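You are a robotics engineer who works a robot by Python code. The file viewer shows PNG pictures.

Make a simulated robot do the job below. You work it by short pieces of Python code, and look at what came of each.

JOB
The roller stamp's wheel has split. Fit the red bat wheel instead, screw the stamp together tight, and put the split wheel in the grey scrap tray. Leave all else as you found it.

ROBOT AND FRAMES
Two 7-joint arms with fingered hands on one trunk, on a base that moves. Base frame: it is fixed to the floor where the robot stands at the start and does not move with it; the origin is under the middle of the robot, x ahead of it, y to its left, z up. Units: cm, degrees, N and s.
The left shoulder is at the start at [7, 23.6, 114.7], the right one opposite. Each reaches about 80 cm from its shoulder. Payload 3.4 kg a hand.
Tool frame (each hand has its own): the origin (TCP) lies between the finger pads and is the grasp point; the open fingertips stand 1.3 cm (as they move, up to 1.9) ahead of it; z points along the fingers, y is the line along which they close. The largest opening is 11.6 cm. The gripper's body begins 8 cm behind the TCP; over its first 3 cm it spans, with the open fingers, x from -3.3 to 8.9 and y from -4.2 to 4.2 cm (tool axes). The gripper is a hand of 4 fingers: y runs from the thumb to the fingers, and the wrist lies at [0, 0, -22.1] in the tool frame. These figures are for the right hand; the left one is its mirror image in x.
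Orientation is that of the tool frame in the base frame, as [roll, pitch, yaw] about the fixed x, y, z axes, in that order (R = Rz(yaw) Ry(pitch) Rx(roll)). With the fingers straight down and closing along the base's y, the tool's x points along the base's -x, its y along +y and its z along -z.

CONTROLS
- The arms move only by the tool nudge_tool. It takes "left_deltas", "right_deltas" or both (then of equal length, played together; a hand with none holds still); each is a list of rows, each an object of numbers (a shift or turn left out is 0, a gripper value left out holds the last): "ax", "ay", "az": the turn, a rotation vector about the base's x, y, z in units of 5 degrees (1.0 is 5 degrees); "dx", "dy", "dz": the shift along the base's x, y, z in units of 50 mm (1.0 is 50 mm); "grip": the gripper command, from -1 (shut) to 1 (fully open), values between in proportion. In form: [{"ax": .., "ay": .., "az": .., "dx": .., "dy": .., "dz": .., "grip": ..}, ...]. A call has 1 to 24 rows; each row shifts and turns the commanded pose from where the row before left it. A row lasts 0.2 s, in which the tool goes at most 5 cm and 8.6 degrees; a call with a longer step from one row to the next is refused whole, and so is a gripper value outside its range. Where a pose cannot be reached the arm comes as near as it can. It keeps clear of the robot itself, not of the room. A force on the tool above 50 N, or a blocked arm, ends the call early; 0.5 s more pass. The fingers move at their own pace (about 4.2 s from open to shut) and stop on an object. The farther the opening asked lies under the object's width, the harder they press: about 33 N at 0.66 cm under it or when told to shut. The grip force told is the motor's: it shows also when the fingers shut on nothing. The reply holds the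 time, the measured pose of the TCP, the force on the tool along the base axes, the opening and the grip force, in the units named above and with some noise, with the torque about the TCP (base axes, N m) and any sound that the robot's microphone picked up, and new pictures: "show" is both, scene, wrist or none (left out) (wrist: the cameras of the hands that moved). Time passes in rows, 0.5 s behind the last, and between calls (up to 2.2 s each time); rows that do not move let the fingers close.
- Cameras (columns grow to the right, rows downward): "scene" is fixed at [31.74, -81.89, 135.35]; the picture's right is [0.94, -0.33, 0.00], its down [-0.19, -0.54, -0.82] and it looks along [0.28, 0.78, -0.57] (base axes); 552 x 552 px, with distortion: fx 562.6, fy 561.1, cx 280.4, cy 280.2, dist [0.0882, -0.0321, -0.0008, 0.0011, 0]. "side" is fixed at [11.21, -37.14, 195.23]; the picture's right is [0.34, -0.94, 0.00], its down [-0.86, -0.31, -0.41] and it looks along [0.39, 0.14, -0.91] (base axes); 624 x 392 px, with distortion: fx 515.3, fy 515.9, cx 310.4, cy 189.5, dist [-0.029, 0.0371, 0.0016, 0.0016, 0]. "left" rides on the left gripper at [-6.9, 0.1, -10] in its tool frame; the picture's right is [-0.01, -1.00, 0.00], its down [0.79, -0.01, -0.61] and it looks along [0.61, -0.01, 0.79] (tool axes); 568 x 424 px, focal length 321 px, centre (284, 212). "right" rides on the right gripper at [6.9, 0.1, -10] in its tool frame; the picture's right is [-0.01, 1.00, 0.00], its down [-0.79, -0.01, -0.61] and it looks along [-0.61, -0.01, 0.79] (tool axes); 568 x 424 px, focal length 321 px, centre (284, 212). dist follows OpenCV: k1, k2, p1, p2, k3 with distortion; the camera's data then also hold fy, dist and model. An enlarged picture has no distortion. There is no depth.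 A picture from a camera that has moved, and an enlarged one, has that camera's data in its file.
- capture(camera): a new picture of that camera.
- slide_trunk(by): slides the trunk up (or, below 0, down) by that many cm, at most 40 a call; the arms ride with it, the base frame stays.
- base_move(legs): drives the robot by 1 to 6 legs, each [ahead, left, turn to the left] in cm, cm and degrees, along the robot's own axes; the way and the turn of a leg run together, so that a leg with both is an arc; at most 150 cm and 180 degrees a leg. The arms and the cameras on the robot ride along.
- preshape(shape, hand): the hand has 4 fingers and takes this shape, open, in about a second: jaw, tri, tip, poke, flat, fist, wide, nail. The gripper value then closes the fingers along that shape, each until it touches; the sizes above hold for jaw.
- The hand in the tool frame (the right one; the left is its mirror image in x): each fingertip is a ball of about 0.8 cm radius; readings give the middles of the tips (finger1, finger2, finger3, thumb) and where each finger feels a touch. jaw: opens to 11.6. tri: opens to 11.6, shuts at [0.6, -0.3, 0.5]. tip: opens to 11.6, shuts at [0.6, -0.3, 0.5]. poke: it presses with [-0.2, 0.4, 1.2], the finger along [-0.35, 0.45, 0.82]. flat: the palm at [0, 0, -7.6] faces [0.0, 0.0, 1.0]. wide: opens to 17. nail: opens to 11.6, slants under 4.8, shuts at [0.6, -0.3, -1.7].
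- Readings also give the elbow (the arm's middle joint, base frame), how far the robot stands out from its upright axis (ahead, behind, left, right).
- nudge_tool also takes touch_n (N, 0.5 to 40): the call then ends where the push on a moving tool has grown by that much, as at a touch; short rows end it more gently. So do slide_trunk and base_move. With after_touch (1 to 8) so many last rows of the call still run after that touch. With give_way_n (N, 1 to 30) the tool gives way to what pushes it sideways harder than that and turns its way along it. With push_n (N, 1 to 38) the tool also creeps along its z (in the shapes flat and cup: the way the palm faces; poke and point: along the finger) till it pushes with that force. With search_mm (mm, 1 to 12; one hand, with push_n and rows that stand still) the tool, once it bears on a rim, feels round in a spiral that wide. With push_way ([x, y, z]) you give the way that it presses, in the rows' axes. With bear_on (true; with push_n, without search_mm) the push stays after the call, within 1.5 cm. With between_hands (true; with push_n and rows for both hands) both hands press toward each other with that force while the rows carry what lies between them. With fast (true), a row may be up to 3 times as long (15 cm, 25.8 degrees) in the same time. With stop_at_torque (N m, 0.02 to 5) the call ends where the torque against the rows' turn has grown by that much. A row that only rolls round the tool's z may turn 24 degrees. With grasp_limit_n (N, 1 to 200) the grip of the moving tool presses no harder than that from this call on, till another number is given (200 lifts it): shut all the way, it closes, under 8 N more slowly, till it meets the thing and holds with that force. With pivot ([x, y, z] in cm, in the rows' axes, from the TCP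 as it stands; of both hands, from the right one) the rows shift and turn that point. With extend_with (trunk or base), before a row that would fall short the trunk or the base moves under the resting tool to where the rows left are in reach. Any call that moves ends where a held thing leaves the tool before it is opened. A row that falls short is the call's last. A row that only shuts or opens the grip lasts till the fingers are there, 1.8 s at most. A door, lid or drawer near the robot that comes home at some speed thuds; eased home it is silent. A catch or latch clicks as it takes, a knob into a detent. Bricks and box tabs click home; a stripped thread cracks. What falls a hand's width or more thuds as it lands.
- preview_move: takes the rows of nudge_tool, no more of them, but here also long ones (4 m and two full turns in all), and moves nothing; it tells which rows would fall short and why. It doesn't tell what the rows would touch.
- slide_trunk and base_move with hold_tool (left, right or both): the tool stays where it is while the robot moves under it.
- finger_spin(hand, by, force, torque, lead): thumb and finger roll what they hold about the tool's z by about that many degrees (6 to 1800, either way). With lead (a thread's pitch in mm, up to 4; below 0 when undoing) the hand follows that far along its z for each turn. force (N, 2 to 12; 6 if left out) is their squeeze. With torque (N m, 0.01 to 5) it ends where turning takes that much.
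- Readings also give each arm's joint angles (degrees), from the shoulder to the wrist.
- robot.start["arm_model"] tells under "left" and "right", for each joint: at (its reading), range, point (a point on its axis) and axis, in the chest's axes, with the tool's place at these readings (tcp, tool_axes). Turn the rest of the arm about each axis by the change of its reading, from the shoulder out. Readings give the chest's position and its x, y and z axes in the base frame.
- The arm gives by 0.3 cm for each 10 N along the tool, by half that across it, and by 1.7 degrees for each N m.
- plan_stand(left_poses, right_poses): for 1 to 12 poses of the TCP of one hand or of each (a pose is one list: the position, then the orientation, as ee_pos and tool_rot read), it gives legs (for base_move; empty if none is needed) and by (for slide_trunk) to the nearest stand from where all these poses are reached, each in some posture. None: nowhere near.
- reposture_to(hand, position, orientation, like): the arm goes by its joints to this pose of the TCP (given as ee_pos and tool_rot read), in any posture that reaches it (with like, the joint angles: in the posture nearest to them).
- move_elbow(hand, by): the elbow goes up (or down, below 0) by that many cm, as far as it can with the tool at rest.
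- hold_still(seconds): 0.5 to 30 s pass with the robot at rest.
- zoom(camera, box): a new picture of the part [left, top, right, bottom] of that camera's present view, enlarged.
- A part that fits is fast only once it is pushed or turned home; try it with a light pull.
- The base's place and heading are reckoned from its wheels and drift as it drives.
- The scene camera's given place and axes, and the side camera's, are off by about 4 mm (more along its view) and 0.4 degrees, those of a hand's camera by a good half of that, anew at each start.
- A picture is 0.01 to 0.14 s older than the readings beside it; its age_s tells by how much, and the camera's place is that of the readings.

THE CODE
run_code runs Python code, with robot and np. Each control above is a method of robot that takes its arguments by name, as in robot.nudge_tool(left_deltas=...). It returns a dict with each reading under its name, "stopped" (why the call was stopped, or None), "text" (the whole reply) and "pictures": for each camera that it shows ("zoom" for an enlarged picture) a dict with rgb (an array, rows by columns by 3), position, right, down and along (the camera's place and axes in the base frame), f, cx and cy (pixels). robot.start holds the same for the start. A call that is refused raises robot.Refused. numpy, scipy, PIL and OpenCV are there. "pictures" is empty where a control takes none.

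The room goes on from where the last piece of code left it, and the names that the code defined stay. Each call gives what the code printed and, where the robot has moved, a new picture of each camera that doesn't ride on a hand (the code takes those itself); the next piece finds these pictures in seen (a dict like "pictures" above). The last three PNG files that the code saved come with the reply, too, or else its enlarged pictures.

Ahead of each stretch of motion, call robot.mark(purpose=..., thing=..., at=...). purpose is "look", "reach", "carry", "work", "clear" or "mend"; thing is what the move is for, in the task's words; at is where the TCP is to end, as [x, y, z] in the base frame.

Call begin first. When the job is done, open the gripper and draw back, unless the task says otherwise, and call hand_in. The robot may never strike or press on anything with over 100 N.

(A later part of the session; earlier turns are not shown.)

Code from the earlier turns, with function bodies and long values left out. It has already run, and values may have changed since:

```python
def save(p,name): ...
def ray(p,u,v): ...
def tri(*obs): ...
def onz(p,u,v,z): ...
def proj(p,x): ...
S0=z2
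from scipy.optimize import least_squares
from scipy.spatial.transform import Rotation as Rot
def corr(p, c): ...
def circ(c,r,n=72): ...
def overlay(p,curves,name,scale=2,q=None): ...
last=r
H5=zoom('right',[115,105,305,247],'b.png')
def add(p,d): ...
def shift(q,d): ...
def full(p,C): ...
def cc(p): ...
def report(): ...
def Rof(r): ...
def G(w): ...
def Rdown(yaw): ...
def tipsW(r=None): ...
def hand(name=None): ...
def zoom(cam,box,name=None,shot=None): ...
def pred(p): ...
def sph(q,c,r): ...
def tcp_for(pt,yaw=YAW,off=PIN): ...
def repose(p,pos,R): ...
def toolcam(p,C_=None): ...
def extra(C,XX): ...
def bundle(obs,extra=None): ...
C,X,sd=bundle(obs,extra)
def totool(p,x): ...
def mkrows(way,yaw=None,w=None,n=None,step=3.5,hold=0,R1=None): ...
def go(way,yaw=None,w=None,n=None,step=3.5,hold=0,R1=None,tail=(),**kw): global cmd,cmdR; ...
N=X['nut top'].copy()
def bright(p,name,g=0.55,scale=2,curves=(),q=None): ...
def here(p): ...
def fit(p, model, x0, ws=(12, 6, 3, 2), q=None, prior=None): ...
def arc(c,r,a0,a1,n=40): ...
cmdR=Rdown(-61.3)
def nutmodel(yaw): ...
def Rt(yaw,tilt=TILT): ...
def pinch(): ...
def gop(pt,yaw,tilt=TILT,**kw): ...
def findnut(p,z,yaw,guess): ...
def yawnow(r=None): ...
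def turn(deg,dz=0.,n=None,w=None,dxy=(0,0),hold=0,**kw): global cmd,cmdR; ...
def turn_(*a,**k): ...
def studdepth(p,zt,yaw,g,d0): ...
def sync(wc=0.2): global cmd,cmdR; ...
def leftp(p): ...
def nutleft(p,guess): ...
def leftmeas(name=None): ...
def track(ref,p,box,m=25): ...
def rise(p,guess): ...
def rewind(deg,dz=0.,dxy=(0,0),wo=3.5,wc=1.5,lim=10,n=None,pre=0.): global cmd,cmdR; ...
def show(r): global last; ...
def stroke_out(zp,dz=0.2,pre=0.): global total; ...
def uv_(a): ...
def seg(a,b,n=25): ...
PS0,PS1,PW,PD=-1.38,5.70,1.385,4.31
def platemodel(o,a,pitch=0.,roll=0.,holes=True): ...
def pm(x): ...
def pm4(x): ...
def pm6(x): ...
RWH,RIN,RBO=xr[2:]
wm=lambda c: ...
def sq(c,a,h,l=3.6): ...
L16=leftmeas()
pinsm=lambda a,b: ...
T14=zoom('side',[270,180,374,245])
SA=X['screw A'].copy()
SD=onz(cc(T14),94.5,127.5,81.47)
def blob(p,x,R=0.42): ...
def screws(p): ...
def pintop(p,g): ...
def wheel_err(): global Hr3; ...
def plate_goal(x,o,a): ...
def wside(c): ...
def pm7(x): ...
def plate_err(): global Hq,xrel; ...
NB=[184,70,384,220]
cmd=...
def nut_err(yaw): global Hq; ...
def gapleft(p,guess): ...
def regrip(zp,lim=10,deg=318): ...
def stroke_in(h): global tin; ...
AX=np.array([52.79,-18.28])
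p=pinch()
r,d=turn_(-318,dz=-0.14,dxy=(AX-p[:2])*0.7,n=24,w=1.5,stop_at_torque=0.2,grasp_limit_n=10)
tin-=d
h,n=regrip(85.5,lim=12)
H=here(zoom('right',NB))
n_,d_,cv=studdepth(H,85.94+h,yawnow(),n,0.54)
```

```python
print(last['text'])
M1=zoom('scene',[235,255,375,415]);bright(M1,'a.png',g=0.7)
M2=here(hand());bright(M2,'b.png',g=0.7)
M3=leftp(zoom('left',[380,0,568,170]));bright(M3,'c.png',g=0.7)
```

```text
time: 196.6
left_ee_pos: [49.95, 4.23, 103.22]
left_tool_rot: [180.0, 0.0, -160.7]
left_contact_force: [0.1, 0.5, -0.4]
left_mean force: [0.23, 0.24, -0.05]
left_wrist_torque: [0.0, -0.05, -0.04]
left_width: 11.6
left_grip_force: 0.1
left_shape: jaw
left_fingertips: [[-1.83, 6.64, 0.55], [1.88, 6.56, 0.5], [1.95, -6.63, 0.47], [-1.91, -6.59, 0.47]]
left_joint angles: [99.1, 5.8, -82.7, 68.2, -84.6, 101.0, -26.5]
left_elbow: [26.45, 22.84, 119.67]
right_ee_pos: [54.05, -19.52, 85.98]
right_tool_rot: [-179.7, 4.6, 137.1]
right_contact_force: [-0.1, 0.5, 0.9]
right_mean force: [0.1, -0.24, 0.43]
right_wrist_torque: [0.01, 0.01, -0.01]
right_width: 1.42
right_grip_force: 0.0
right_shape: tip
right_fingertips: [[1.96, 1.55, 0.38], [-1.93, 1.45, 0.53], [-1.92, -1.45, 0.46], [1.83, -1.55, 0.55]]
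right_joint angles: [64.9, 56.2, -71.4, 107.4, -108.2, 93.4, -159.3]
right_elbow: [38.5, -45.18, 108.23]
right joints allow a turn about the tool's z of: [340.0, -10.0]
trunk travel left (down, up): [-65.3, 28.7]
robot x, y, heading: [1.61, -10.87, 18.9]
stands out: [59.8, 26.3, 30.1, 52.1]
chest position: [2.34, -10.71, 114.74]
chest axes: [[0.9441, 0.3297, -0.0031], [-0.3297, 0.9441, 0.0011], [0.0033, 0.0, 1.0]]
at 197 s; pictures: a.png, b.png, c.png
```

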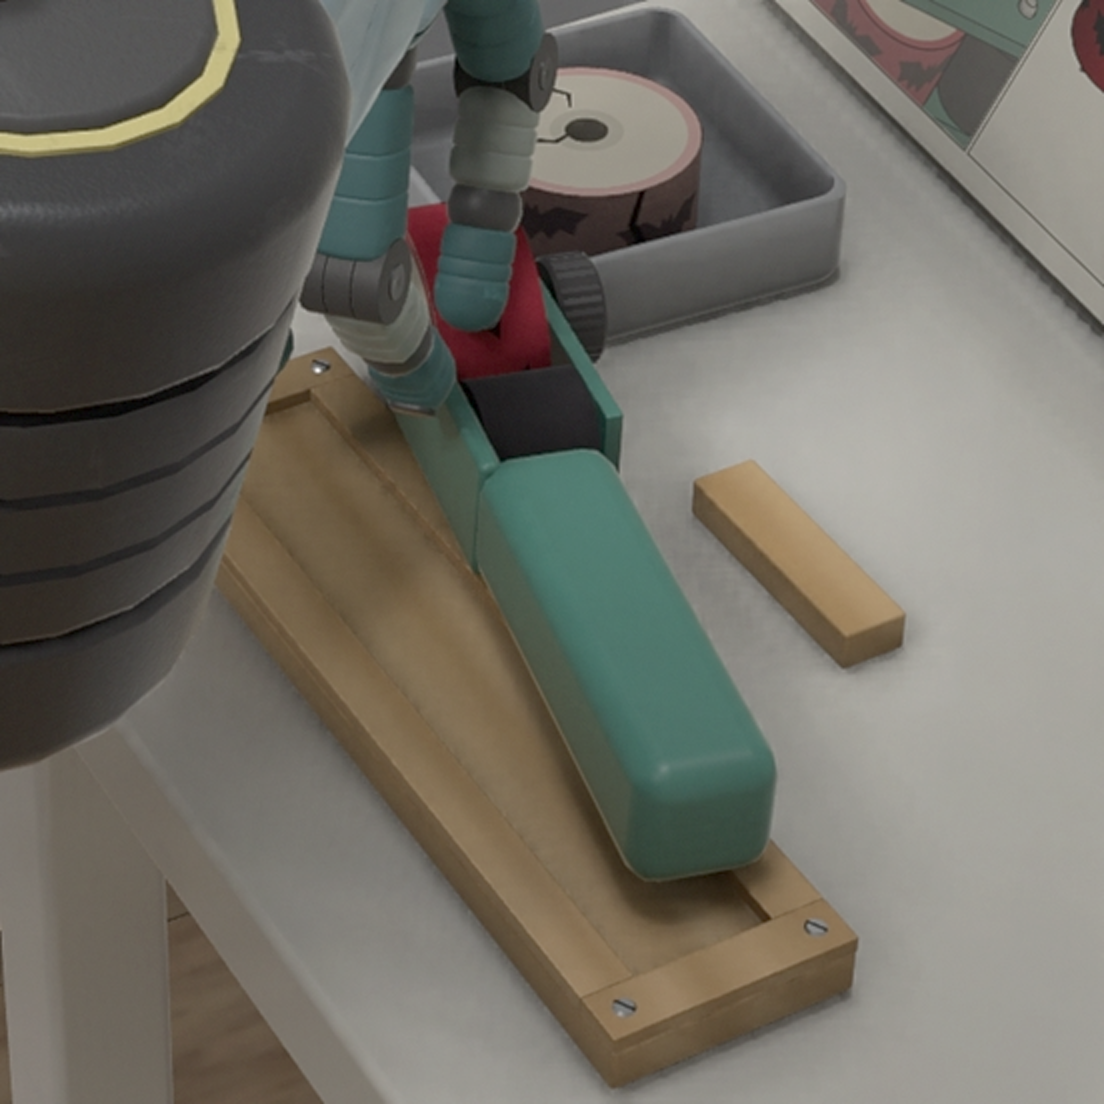

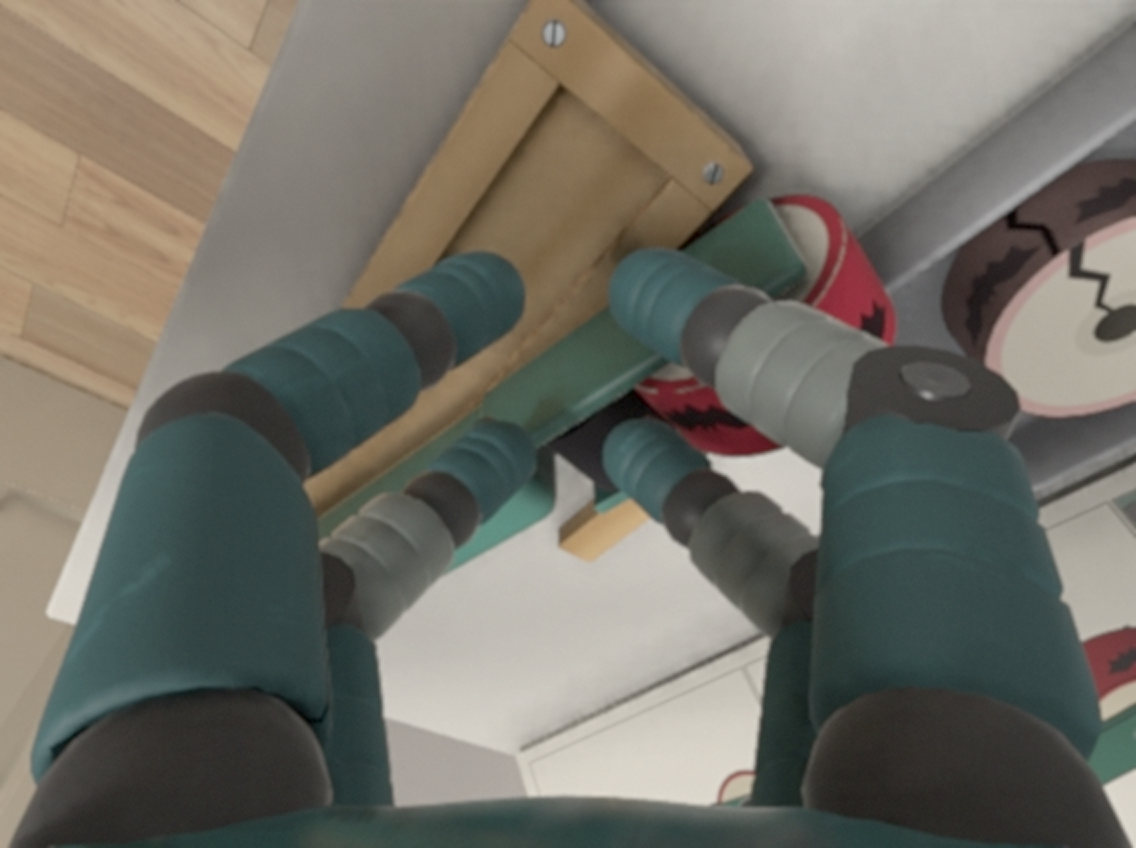

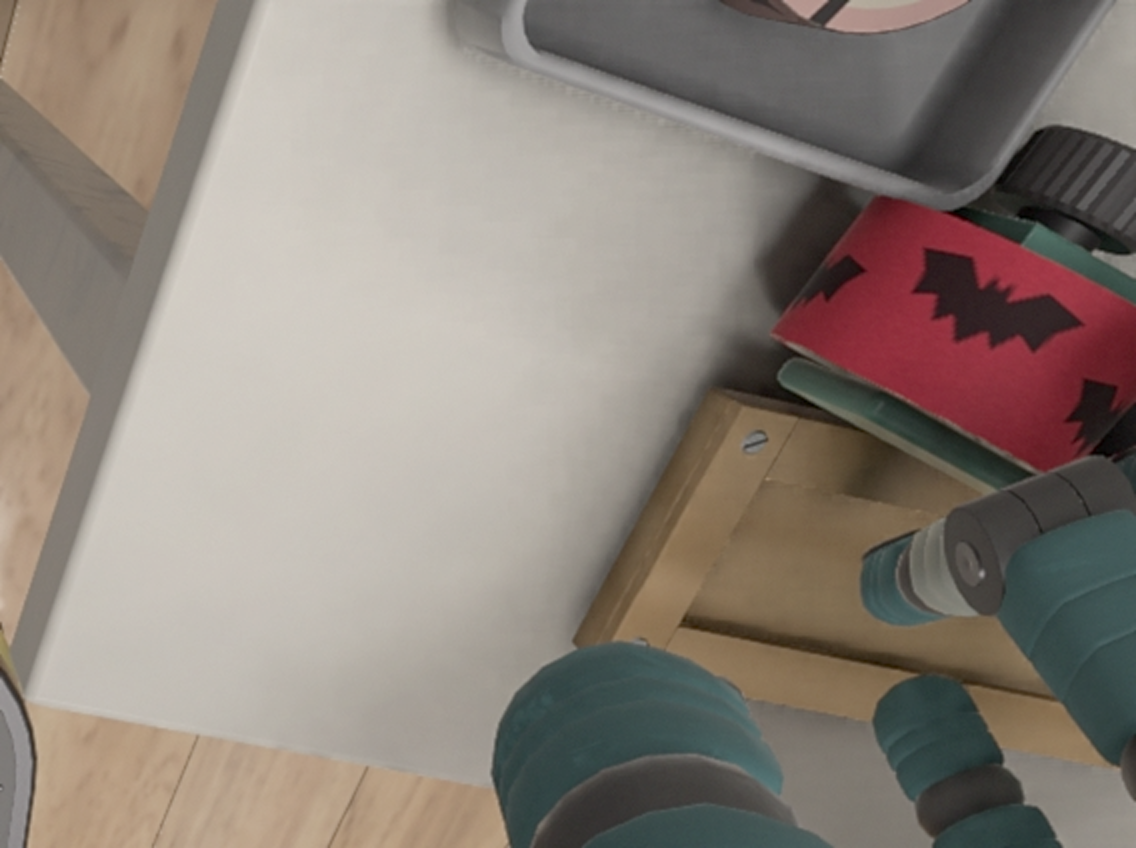

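```python
SB,SC=X['screw B'],X['screw C']
CO=(SA+SD)/2;CE=(SB+SC)/2;CA=np.degrees(np.arctan2(*(CE-CO)[1::-1]));cu,cv_=uv_(CA)
O=CO+cu*((N-CO)@cu);O[2]=0;print('cradle angle',CA,'origin',O,'nut lateral',(N-O)@cv_)
def loc(x): d=np.array(x)-O;return np.array([d@cu,d@cv_,d[2]])
for nm,p,u,v in [('in +x head',L16,149,103),('in -x head',L16,54,269),('out +x head',T14,83.5,113),('out +x end',T14,607.5,201.5),('out -x end',T14,589.5,330),('in -x end',T14,562.5,295.5),('in +x head M',M1,155.5,194.5),('in +x end M',M1,385,460),('in -x end M',M1,317.5,487)]:
    print(nm,loc(onz(cc(p),u,v,81.47)))
def rr(s,hw,z0,z1,r,n=6):
    P=[]
    for cy,cz,a0 in ((hw-r,z1-r,0),(-hw+r,z1-r,90),(-hw+r,z0+r,180),(hw-r,z0+r,270)):
        for a in np.radians(np.linspace(a0,a0+90,n)): P.append([s,cy+r*np.cos(a),cz+r*np.sin(a)])
    return np.array(P)
ZB,ZH,HS0,HS1,HR=81.07,84.0,6.3,17.2,0.5
def stampmodel():
    c=[rr(s,1.39,ZB,ZH,HR) for s in (HS0+HR,10,13.5,HS1-HR)]+[rr(s,1.39-HR,ZB+HR,ZH-HR,0.01,1) for s in (HS0,HS1)]
    c+=[circ([0,0,84.03],RWH),circ([0,0,81.58],RWH),circ([0,0,85.98],1.22,30),circ([0,0,84.95],1.26,30)]+platemodel([0,0,84.5],0,holes=False)
    c+=[seg([-1.7,y,ZB],[6.3,y,ZB]) for y in (-1.39,1.39)]
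    return c
REF=np.array([0,0,82.5])
def place(P,x): return x[:3]+Rot.from_euler('ZYX',x[3:6],degrees=True).apply(np.asarray(P)-REF)
x_up=np.array([N[0],N[1],82.5,-81.15,0,0])
bright(S0,'a.png',g=0.7,curves=[place(c,x_up) for c in stampmodel()])
bright(H5,'b.png',g=0.7,curves=[place(c,x_up) for c in stampmodel()])
M4=zoom('scene',[270,325,362,417]);bright(M4,'c.png',g=0.7,curves=[seg(O+cu*17.3+cv_*1.5+[0,0,z],O+cu*12+cv_*1.5+[0,0,z]) for z in (81.47,81.07)])
```

```text
cradle angle -81.31325971241739 origin [ 52.82 -18.35   0.  ] nut lateral -0.009705899757022901
in +x head [-1.82  1.56 81.47]
in -x head [-1.77 -1.53 81.47]
out +x head [-3.02  2.7  81.47]
out +x end [18.21  2.74 81.47]
out -x end [18.25 -2.72 81.47]
in -x end [17.01 -1.5  81.47]
in +x head M [-1.79  1.54 81.47]
in +x end M [17.    1.54 81.47]
in -x end M [16.97 -1.47 81.47]
at 197 s; pictures: a.png, b.png, c.png
```

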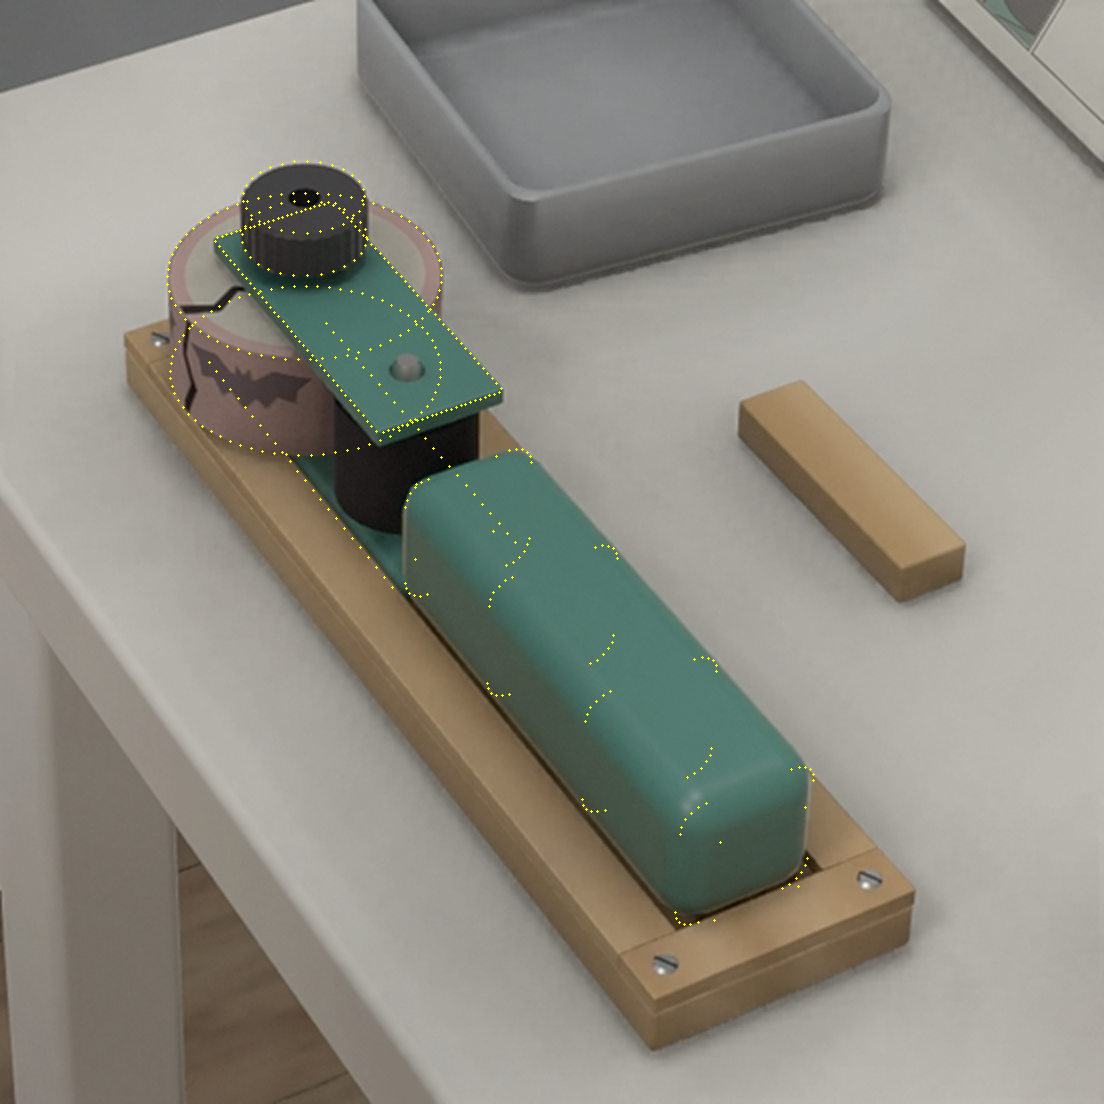

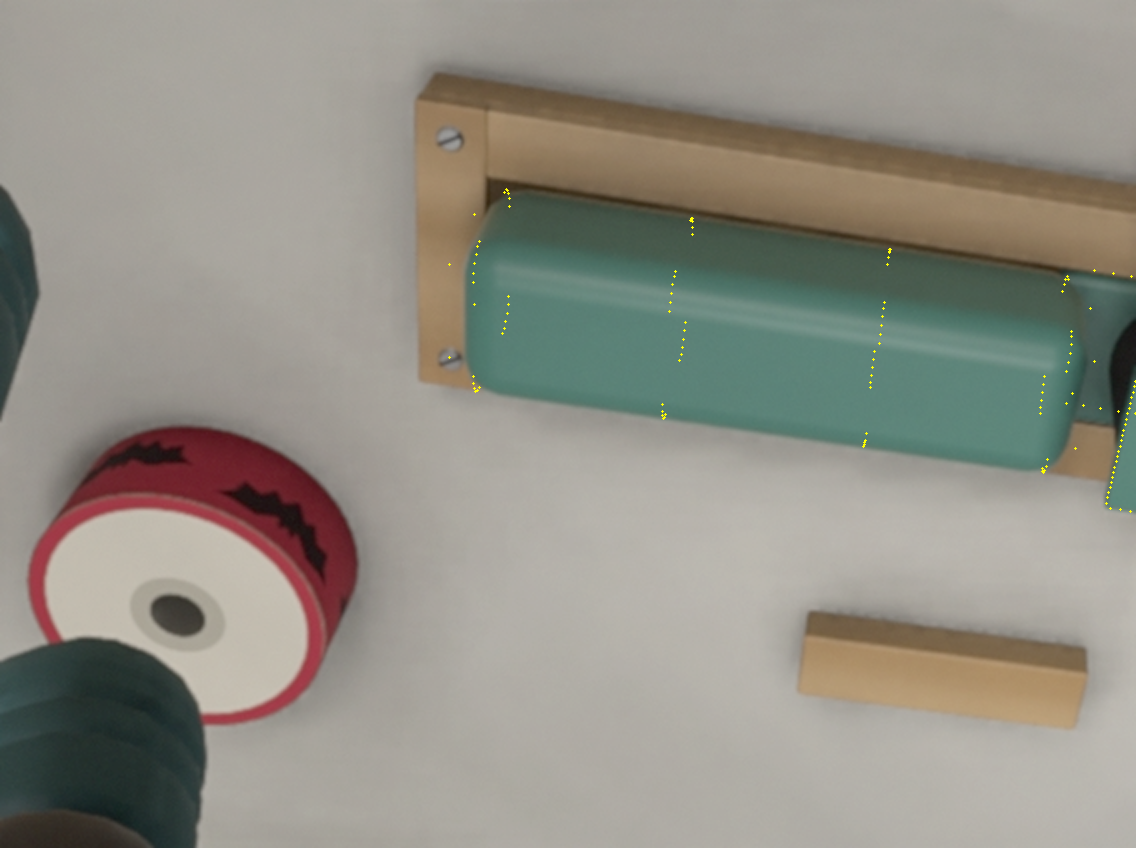

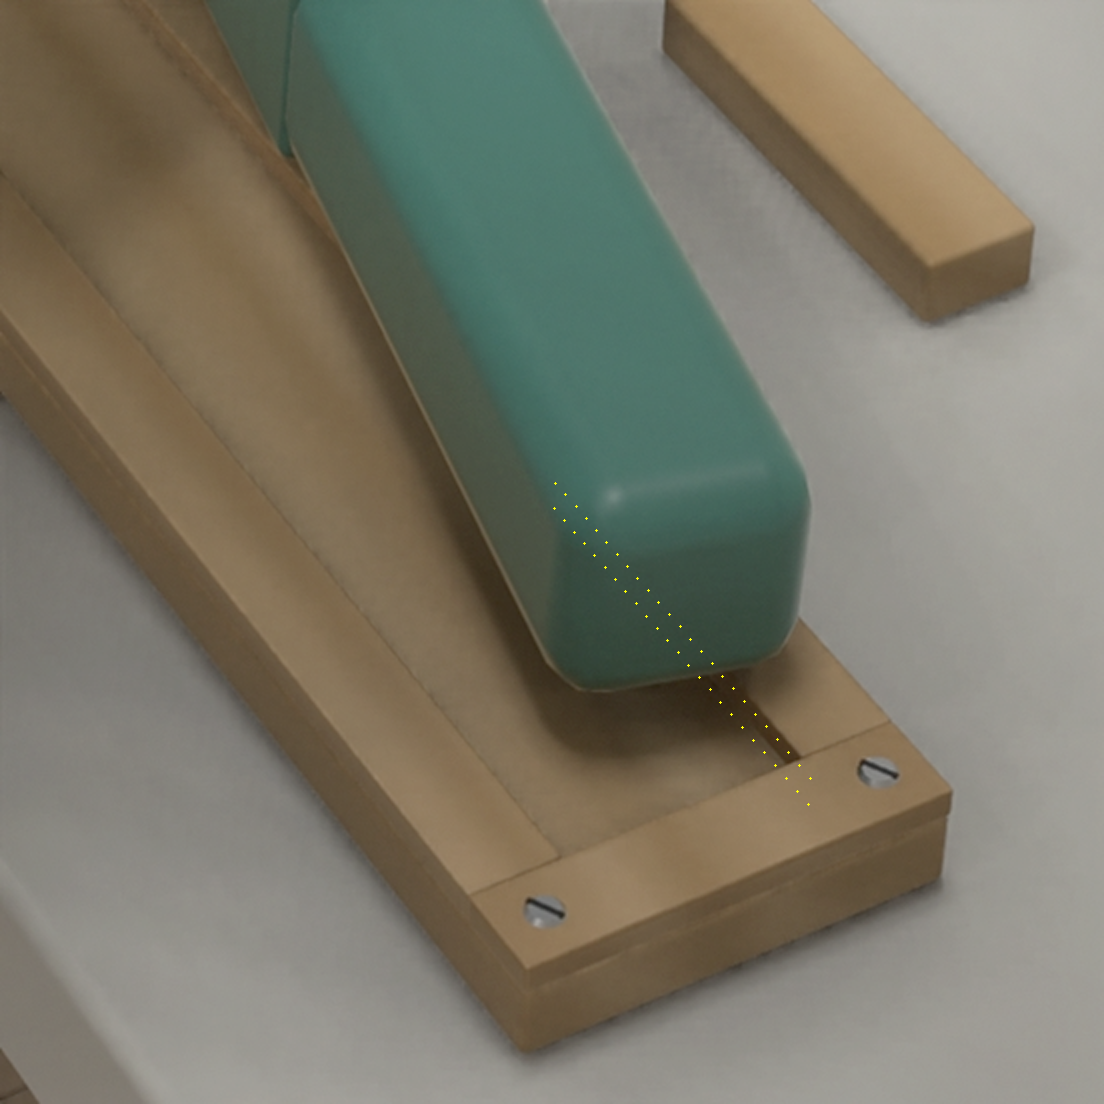

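```python
ZB,ZH,HS0,HS1,HR=81.14,83.93,6.3,16.87,0.5
corrs=[(M1,[PS1,-PW,84.5],311,208),(M1,[6.3,-1.39,ZB],242,237),(M1,[6.3,1.39,ZB],238,285),(M2,[-1.67,1.39,ZB],382,99),(M2,[-1.67,-1.39,ZB],402,136),(M3,[PS0,-PW,84.5],518,111),(M3,[-1.67,-1.39,ZB+0.15],440,203),(M2,[6.3,1.39,ZB],240,204)]
s=least_squares(lambda x:np.concatenate([(proj(cc(p),place(P_,x))-[u,v]) for p,P_,u,v in corrs]),[56.8,-16.7,82.96,-91,0,-90],loss='soft_l1');xf=s.x;print(xf,s.fun.round(1))
def silh(p,x,s0=7.2,s1=16.2):
    # silhouette lines of the rounded handle seen from camera p
    R=Rot.from_euler('ZYX',x[3:6],degrees=True);c=R.inv().apply(cc(p)['position']-x[:3])+REF
    P_=rr(0,1.39,ZB,ZH,HR,12)[:,1:];d=P_-c[1:];m=d.mean(0);a=np.arctan2(m[0]*d[:,1]-m[1]*d[:,0],d@m)
    return [seg([s0,*P_[i]],[s1,*P_[i]],40) for i in (a.argmin(),a.argmax())]
sl=silh(M1,xf)
xf2,e=fit(M1,lambda x:[place(c,x) for c in sl],xf,ws=(14,8,4,2),prior=lambda x:np.concatenate([(proj(cc(p),place(P_,x))-[u,v])*0.7 for p,P_,u,v in corrs]));print(xf2,e);xf=xf2
cv=[place(c,xf) for c in stampmodel()]
bright(M1,'a.png',g=0.7,curves=cv+sq([62.82,-10.9,82.7],4.3,4.6));bright(M2,'b.png',g=0.7,curves=cv);bright(M3,'c.png',g=0.7,curves=cv+sq([62.82,-10.9,82.7],4.3,4.6))
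```

```text
[ 57.11 -16.9   82.8  -92.3    1.42 -92.33] [  0.9   3.    0.   -5.2  -0.4  -2.9  -0.3   3.3  -4.    0.1   0.3   0.5  -1.7  -0.4  13.7 -11.3]
[  56.91  -17.01   83.1   -93.8    -1.82 -102.22] 0.019532309140119823
at 197 s; pictures: a.png, b.png, c.png
```

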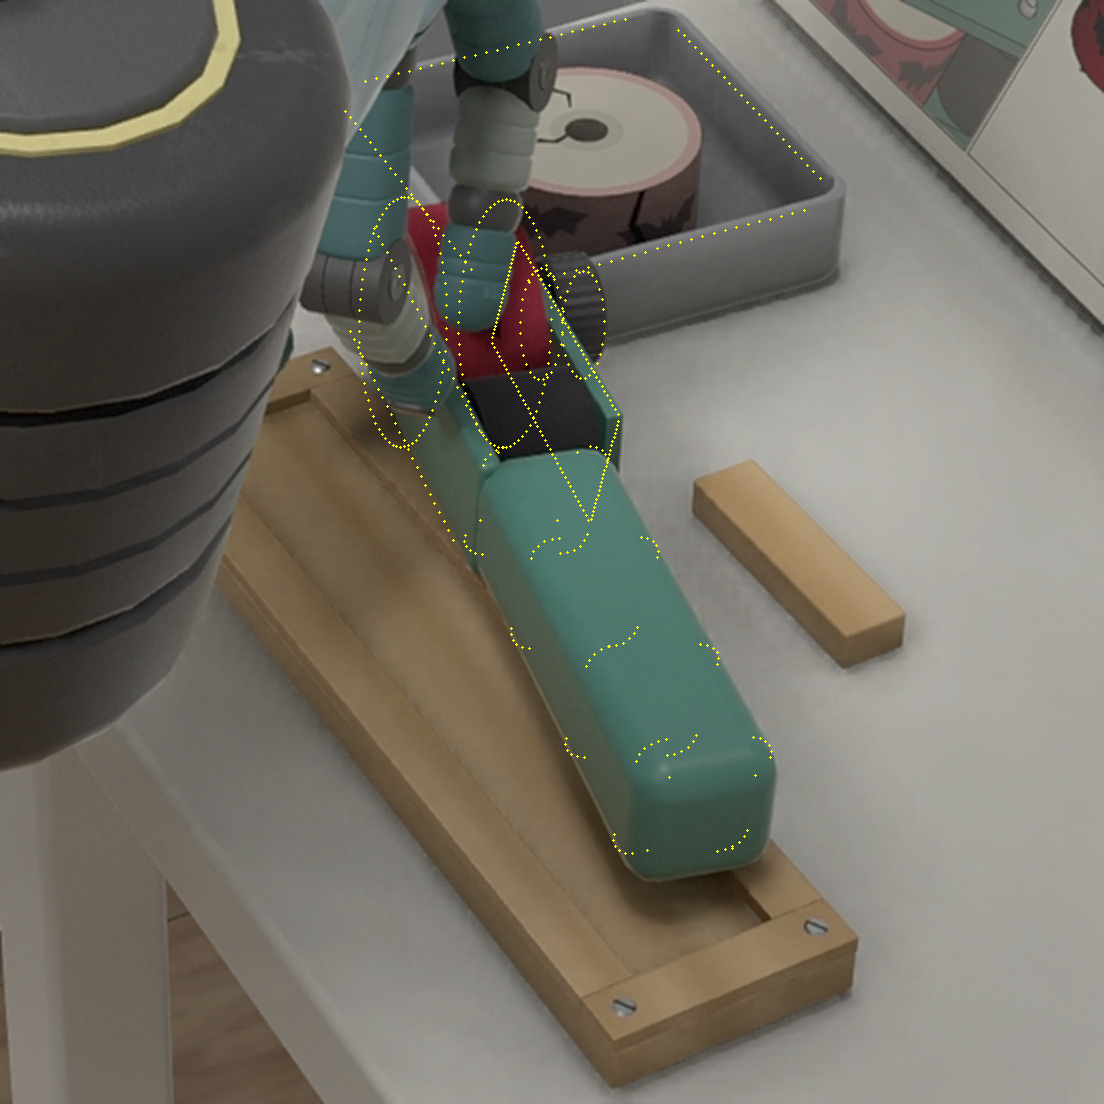

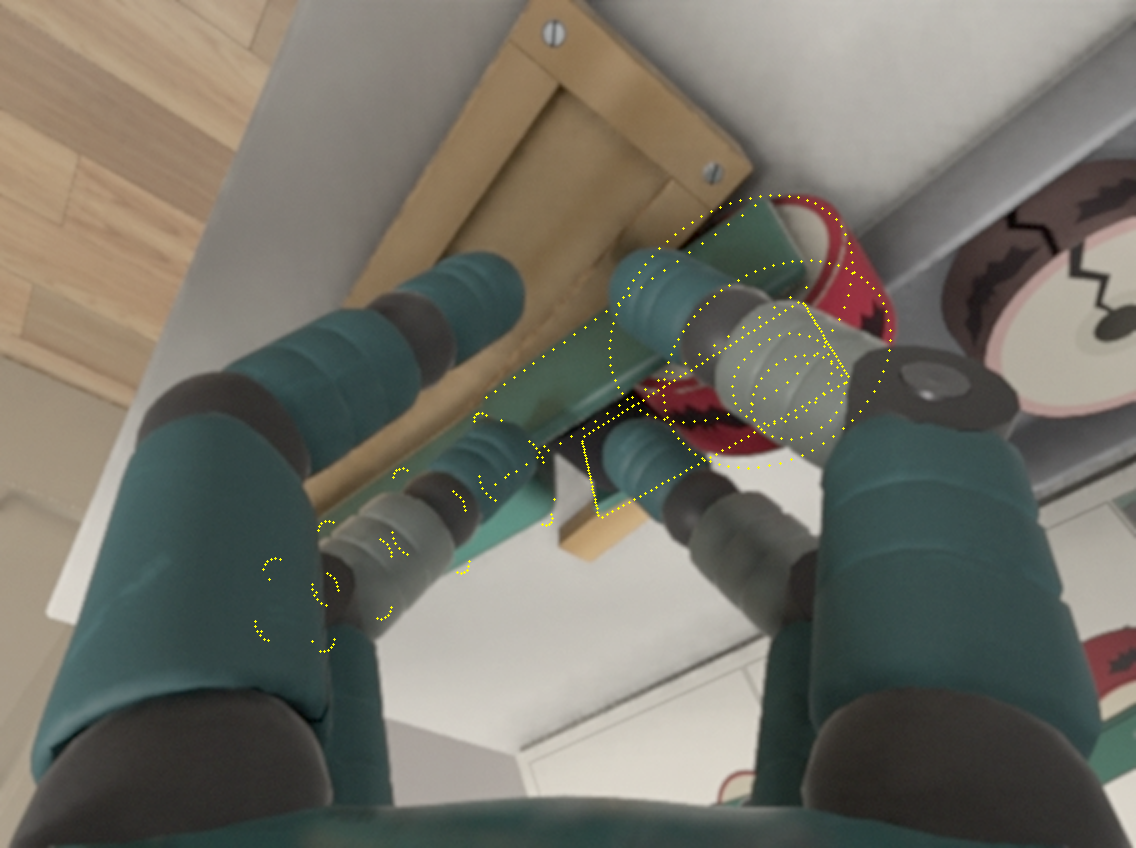

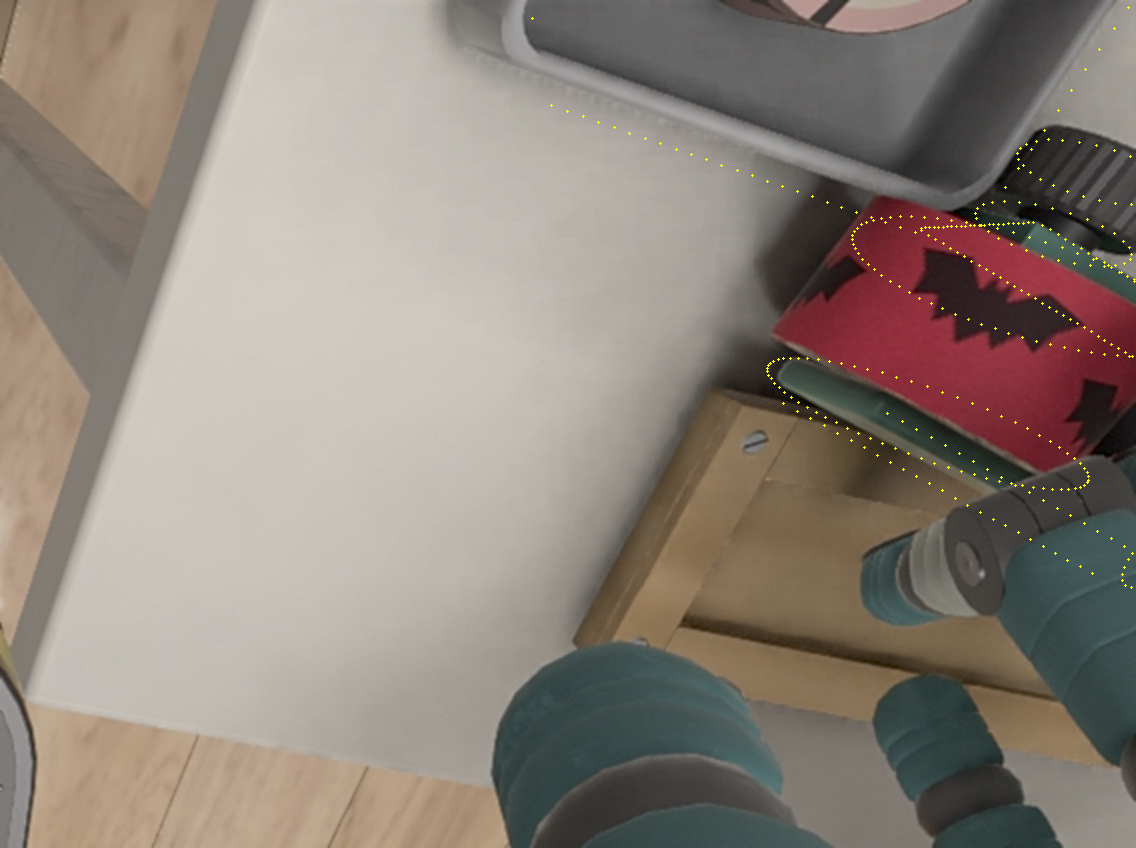

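```python
corrs=corrs[:7]
x0=np.array([57.1,-16.95,82.93,-93,0.3,-90]);sl=silh(M1,x0)
xf,e=fit(M1,lambda x:[place(c,x) for c in sl],x0,ws=(14,8,4,2),prior=lambda x:np.concatenate([(proj(cc(p),place(P_,x))-[u,v])*0.7 for p,P_,u,v in corrs]+[np.repeat([(x[2]-82.93)/0.1,(x[4]-0.3)/0.5,(x[5]+90)/1.],6)]));print(xf,e)
def Rs(x): return Rot.from_euler('ZYX',x[3:6],degrees=True)
GS=np.array([9.5,-0.7,(ZB+ZH)/2])   # tips' middle in the stamp's frame
TIP=np.array([0,0,0.42])
Rg=Rdown(xf[3]+180);Tg=place(GS,xf)-Rg.apply(TIP);print('grasp',Tg)
def setpose(phi,pitch,lat,dz=0):
    x=np.array([0,0,0,CA,pitch,-phi]);e=place([0,RWH,81.58],x);x[:3]=O+cv_*lat+[0,0,81.47+dz]-e;return x
def toolfor(x,xf,T,R): dR=Rs(x)*Rs(xf).inv();return x[:3]+dR.apply(T-xf[:3]),dR*R
for phi,pitch in ((36,1.2),(38,1.6),(40,2.0)):
    xs=setpose(phi,pitch,2.6);Ts,Rs_=toolfor(xs,xf,Tg,Rg)
    print(phi,pitch,'TCP',Ts,'tips',[loc(Ts+Rs_.apply([a,-1.98,0.42])) for a in (1.9,-1.9)],'knuckle',loc(Ts+Rs_.apply([-1.9,-5.1,-3.85])),'handle low',min([loc(q) for q in place(rr(16.4,1.39,ZB,ZH,HR,12),xs)],key=lambda q:q[2]))
xs=setpose(38,1.4,2.6);Ts,Rs_=toolfor(xs,xf,Tg,Rg)
def drow(p0,R0,p1,R1):
    d=(p1-p0)/5;a=np.degrees((R1*R0.inv()).as_rotvec())/5;return dict(dx=d[0],dy=d[1],dz=d[2],ax=a[0],ay=a[1],az=a[2])
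up=np.array([0,0,1.])
seq=[(cmd,cmdR),(cmd+3*up,cmdR),(Tg+3*up,Rg),(Tg,Rg),(Tg+3*up,Rg),(Ts+2*up,Rs_),(Ts,Rs_),(Ts+0.7*up-4.5*cv_,Rs_),(Ts+5*up-4*cv_,Rs_),(Ts+4*up,Rdown(98.7))]
print(robot.preview_move(right_deltas=[drow(*a,*b) for a,b in zip(seq,seq[1:])])['text'])
cv=[place(c,xf) for c in stampmodel()]
bright(M1,'a.png',g=0.7,curves=cv);bright(M3,'c.png',g=0.7,curves=cv,scale=1)
```

```text
[  56.9   -16.85   83.2   -93.08    0.21 -102.97] 0.26906373724547816
grasp [ 56.58 -26.35  84.26]
36 1.2 TCP [ 54.21 -27.81  84.26] tips [array([ 7.62, -0.43, 82.31]), array([11.42, -0.45, 82.24])] knuckle [11.38 -5.6  81.04] handle low [16.41  1.07 81.79]
38 1.6 TCP [ 54.32 -27.81  84.28] tips [array([ 7.63, -0.4 , 82.36]), array([11.43, -0.41, 82.26])] knuckle [11.38 -5.6  81.24] handle low [16.41  1.16 81.73]
40 2.0 TCP [ 54.43 -27.82  84.3 ] tips [array([ 7.64, -0.36, 82.41]), array([11.44, -0.37, 82.29])] knuckle [11.39 -5.59 81.45] handle low [16.42  1.19 81.67]
right hand would fall short: row 5, 6, 7, 8, 9 (row 5: joint 5 at its end (1 is at the shoulder); short by 0.9 cm and 18.0 degrees; another posture of the arm reaches the last pose; with extend_with the robot looks for a place from which the rows are in reach)
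right fingertips at the last pose, as now bent (base frame): [[55.5, -25.7, 87.9], [56.1, -29.5, 87.9], [53.1, -29.9, 87.9], [52.6, -26.2, 87.8]]
at 197 s; pictures: scene, side, a.png, c.png
```

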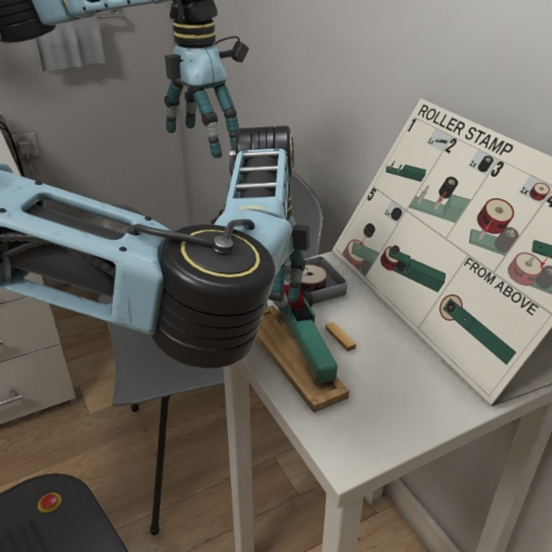

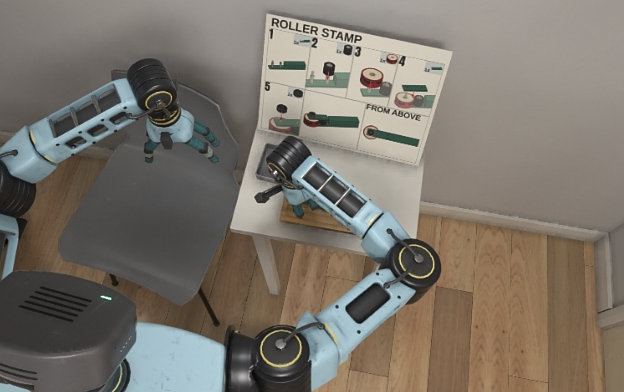

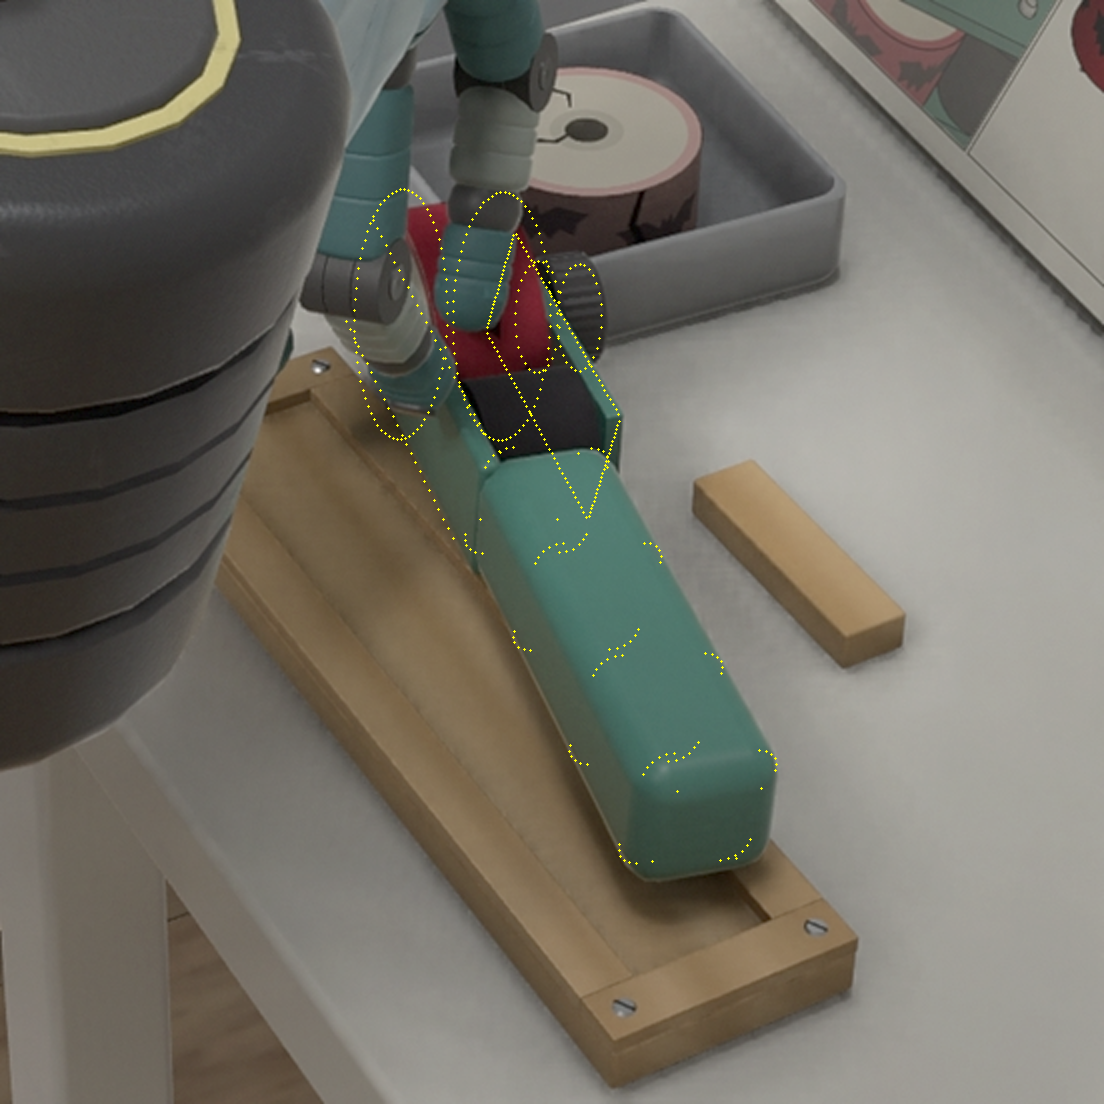

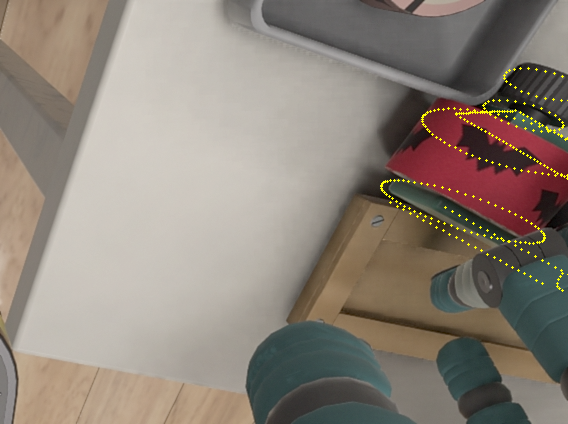

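```python
def lines(p,x,zb,zh,r):
    R=Rs(x);c=R.inv().apply(cc(p)['position']-x[:3])+REF
    P_=rr(0,1.39,zb,zh,r,40)[:,1:];d=P_-c[1:];m=d.mean(0);a=np.arctan2(m[0]*d[:,1]-m[1]*d[:,0],d@m)
    return [place(seg([7.2,*P_[i]],[16.2,*P_[i]],40),x) for i in (a.argmin(),a.argmax())]
mk=lambda y:np.array([y[0],y[1],82.93,y[2],0.3,-90])
s=least_squares(lambda y:np.concatenate([(proj(cc(p),place(P_,mk(y)))-[u,v]) for p,P_,u,v in corrs]),[57.1,-16.9,-92.5],loss='soft_l1');print(s.x,s.fun.round(1));y0=s.x
y,e=fit(M1,lambda y:lines(M1,mk([y0[0],y0[1],y[0]]),y[1],y[2],0.5),[y0[2],ZB,ZH],ws=(14,8,4,2));print(y,e)
xf=mk([y0[0],y0[1],y[0]]);zb_,zh_=ZB,ZH;ZB,ZH=y[1:]
cv=[place(c,xf) for c in stampmodel()];ZB,ZH=zb_,zh_
bright(M1,'a.png',g=0.7,curves=cv);bright(M3,'c.png',g=0.7,curves=cv,scale=1)
AM=robot.start['arm_model']['right']
def FK(q):
    p=np.array(AM['tcp'],float);R=Rot.from_matrix(np.array(AM['tool_axes']).T);el=np.array(AM['point'][3],float)
    for i in range(6,-1,-1):
        a=np.array(AM['axis'][i]);r=Rot.from_rotvec(a/np.linalg.norm(a)*np.radians(q[i]-AM['at'][i]));c=np.array(AM['point'][i])
        p=c+r.apply(p-c);R=r*R
        if i<3: el=c+r.apply(el-c)
    Rc=Rot.from_matrix(np.array(last['chest axes']).T);c=np.array(last['chest position'])
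    return c+Rc.apply(p),Rc*R,c+Rc.apply(el)
q0=np.array(last['right_joint angles']);p,R,el=FK(q0);print(p,R.as_euler('xyz',degrees=True),el)
def IK(T,R,q,ez):
    def f(q):
        p,Rr,el=FK(q);return np.concatenate([p-T,np.degrees((Rr*R.inv()).as_rotvec())*0.5,[(el[2]-ez)*0.1]])
    s=least_squares(f,q);return s.x,np.abs(s.fun[:6]).max()
Rg=Rdown(xf[3]+180);Tg=place(GS,xf)-Rg.apply(TIP)
for ez in (96,102,108,114,120):
    q,_=IK(Tg,Rg,q0,ez);print('elbow z',ez,'grasp',q.round())
    for phi in (75,60,50,38):
        xs=setpose(phi,1.4,2.6);Ts,Rs_=toolfor(xs,xf,Tg,Rg);q,e=IK(Ts,Rs_,q,ez)
    print('    set',q.round(),round(e,2),FK(q)[2]);q,e=IK(Ts+0.7*up-4.5*cv_,Rs_,q,ez);print('    out',q.round(),round(e,2))
seq=[(cmd,cmdR),(cmd+3*up,cmdR),(Tg+3*up,Rg),(Tg,Rg),(Tg+3*up,Rg),(Ts+2*up,Rs_),(Ts,Rs_),(Ts+0.7*up-4.5*cv_,Rs_),(Ts+5*up-4*cv_,Rs_),(Ts+4*up,Rdown(98.7))]
print(robot.preview_move(right_deltas=[drow(*a,*b) for a,b in zip(seq,seq[1:])])['text'])
```

```text
[ 57.14 -16.91 -92.7 ] [-0.1 -2.8 -1.5 -9.1  1.  -6.3  0.7  5.8 -3.   0.2  3.8  1.8 -1.6  0. ]
[-92.98  80.89  83.87] 0.016289226002522705
[ 53.94 -19.53  86.24] [-179.81    4.75  137.12] [ 38.69 -45.33 108.17]
elbow z 96 grasp [  24.   38.  -13.  100. -135.  113. -139.]
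    set [ -33.   41.    6.  137. -175.   56. -136.] 0.0 [ 14.22 -50.63  96.  ]
    out [ -44.   31.   12.  145. -177.   55. -143.] 0.0
elbow z 102 grasp [  35.   55.  -34.  100. -117.  100. -129.]
    set [ -35.   60.    3.  137. -178.   55. -114.] 0.0 [ 19.06 -54.85 102.  ]
    out [ -50.   52.   12.  145. -182.   55. -118.] 0.0
elbow z 108 grasp [  57.   64.  -64.  100. -104.   88. -125.]
    set [ -36.   77.   -1.  137. -180.   55.  -95.] 0.0 [ 23.89 -56.22 108.  ]
    out [ -59.   70.   17.  145. -186.   56.  -97.] 0.0
elbow z 114 grasp [  90.   66. -105.  100.  -93.   75. -123.]
    set [ 129.   86. -171.  137. -183.   56.  -76.] 0.0 [ 28.73 -55.2  114.  ]
    out [  59.   95. -105.  145. -189.   58.  -78.] 0.0
elbow z 120 grasp [ 116.   58. -139.  100.  -80.   62. -124.]
    set [ 135.   68. -181.  137. -186.   57.  -56.] 0.0 [ 33.56 -51.46 120.  ]
    out [ 147.   71. -197.  145. -191.   61.  -57.] 0.0
right hand would fall short: row 5, 6, 7, 8, 9 (row 5: joint 5 at its end (1 is at the shoulder); short by 0.3 cm and 6.0 degrees; another posture of the arm reaches the last pose; with extend_with the robot looks for a place from which the rows are in reach)
right fingertips at the last pose, as now bent (base frame): [[55.6, -25.7, 88.0], [56.1, -29.5, 87.9], [53.2, -29.9, 87.9], [52.6, -26.2, 87.9]]
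at 197 s; pictures: scene, side, a.png, c.png
```

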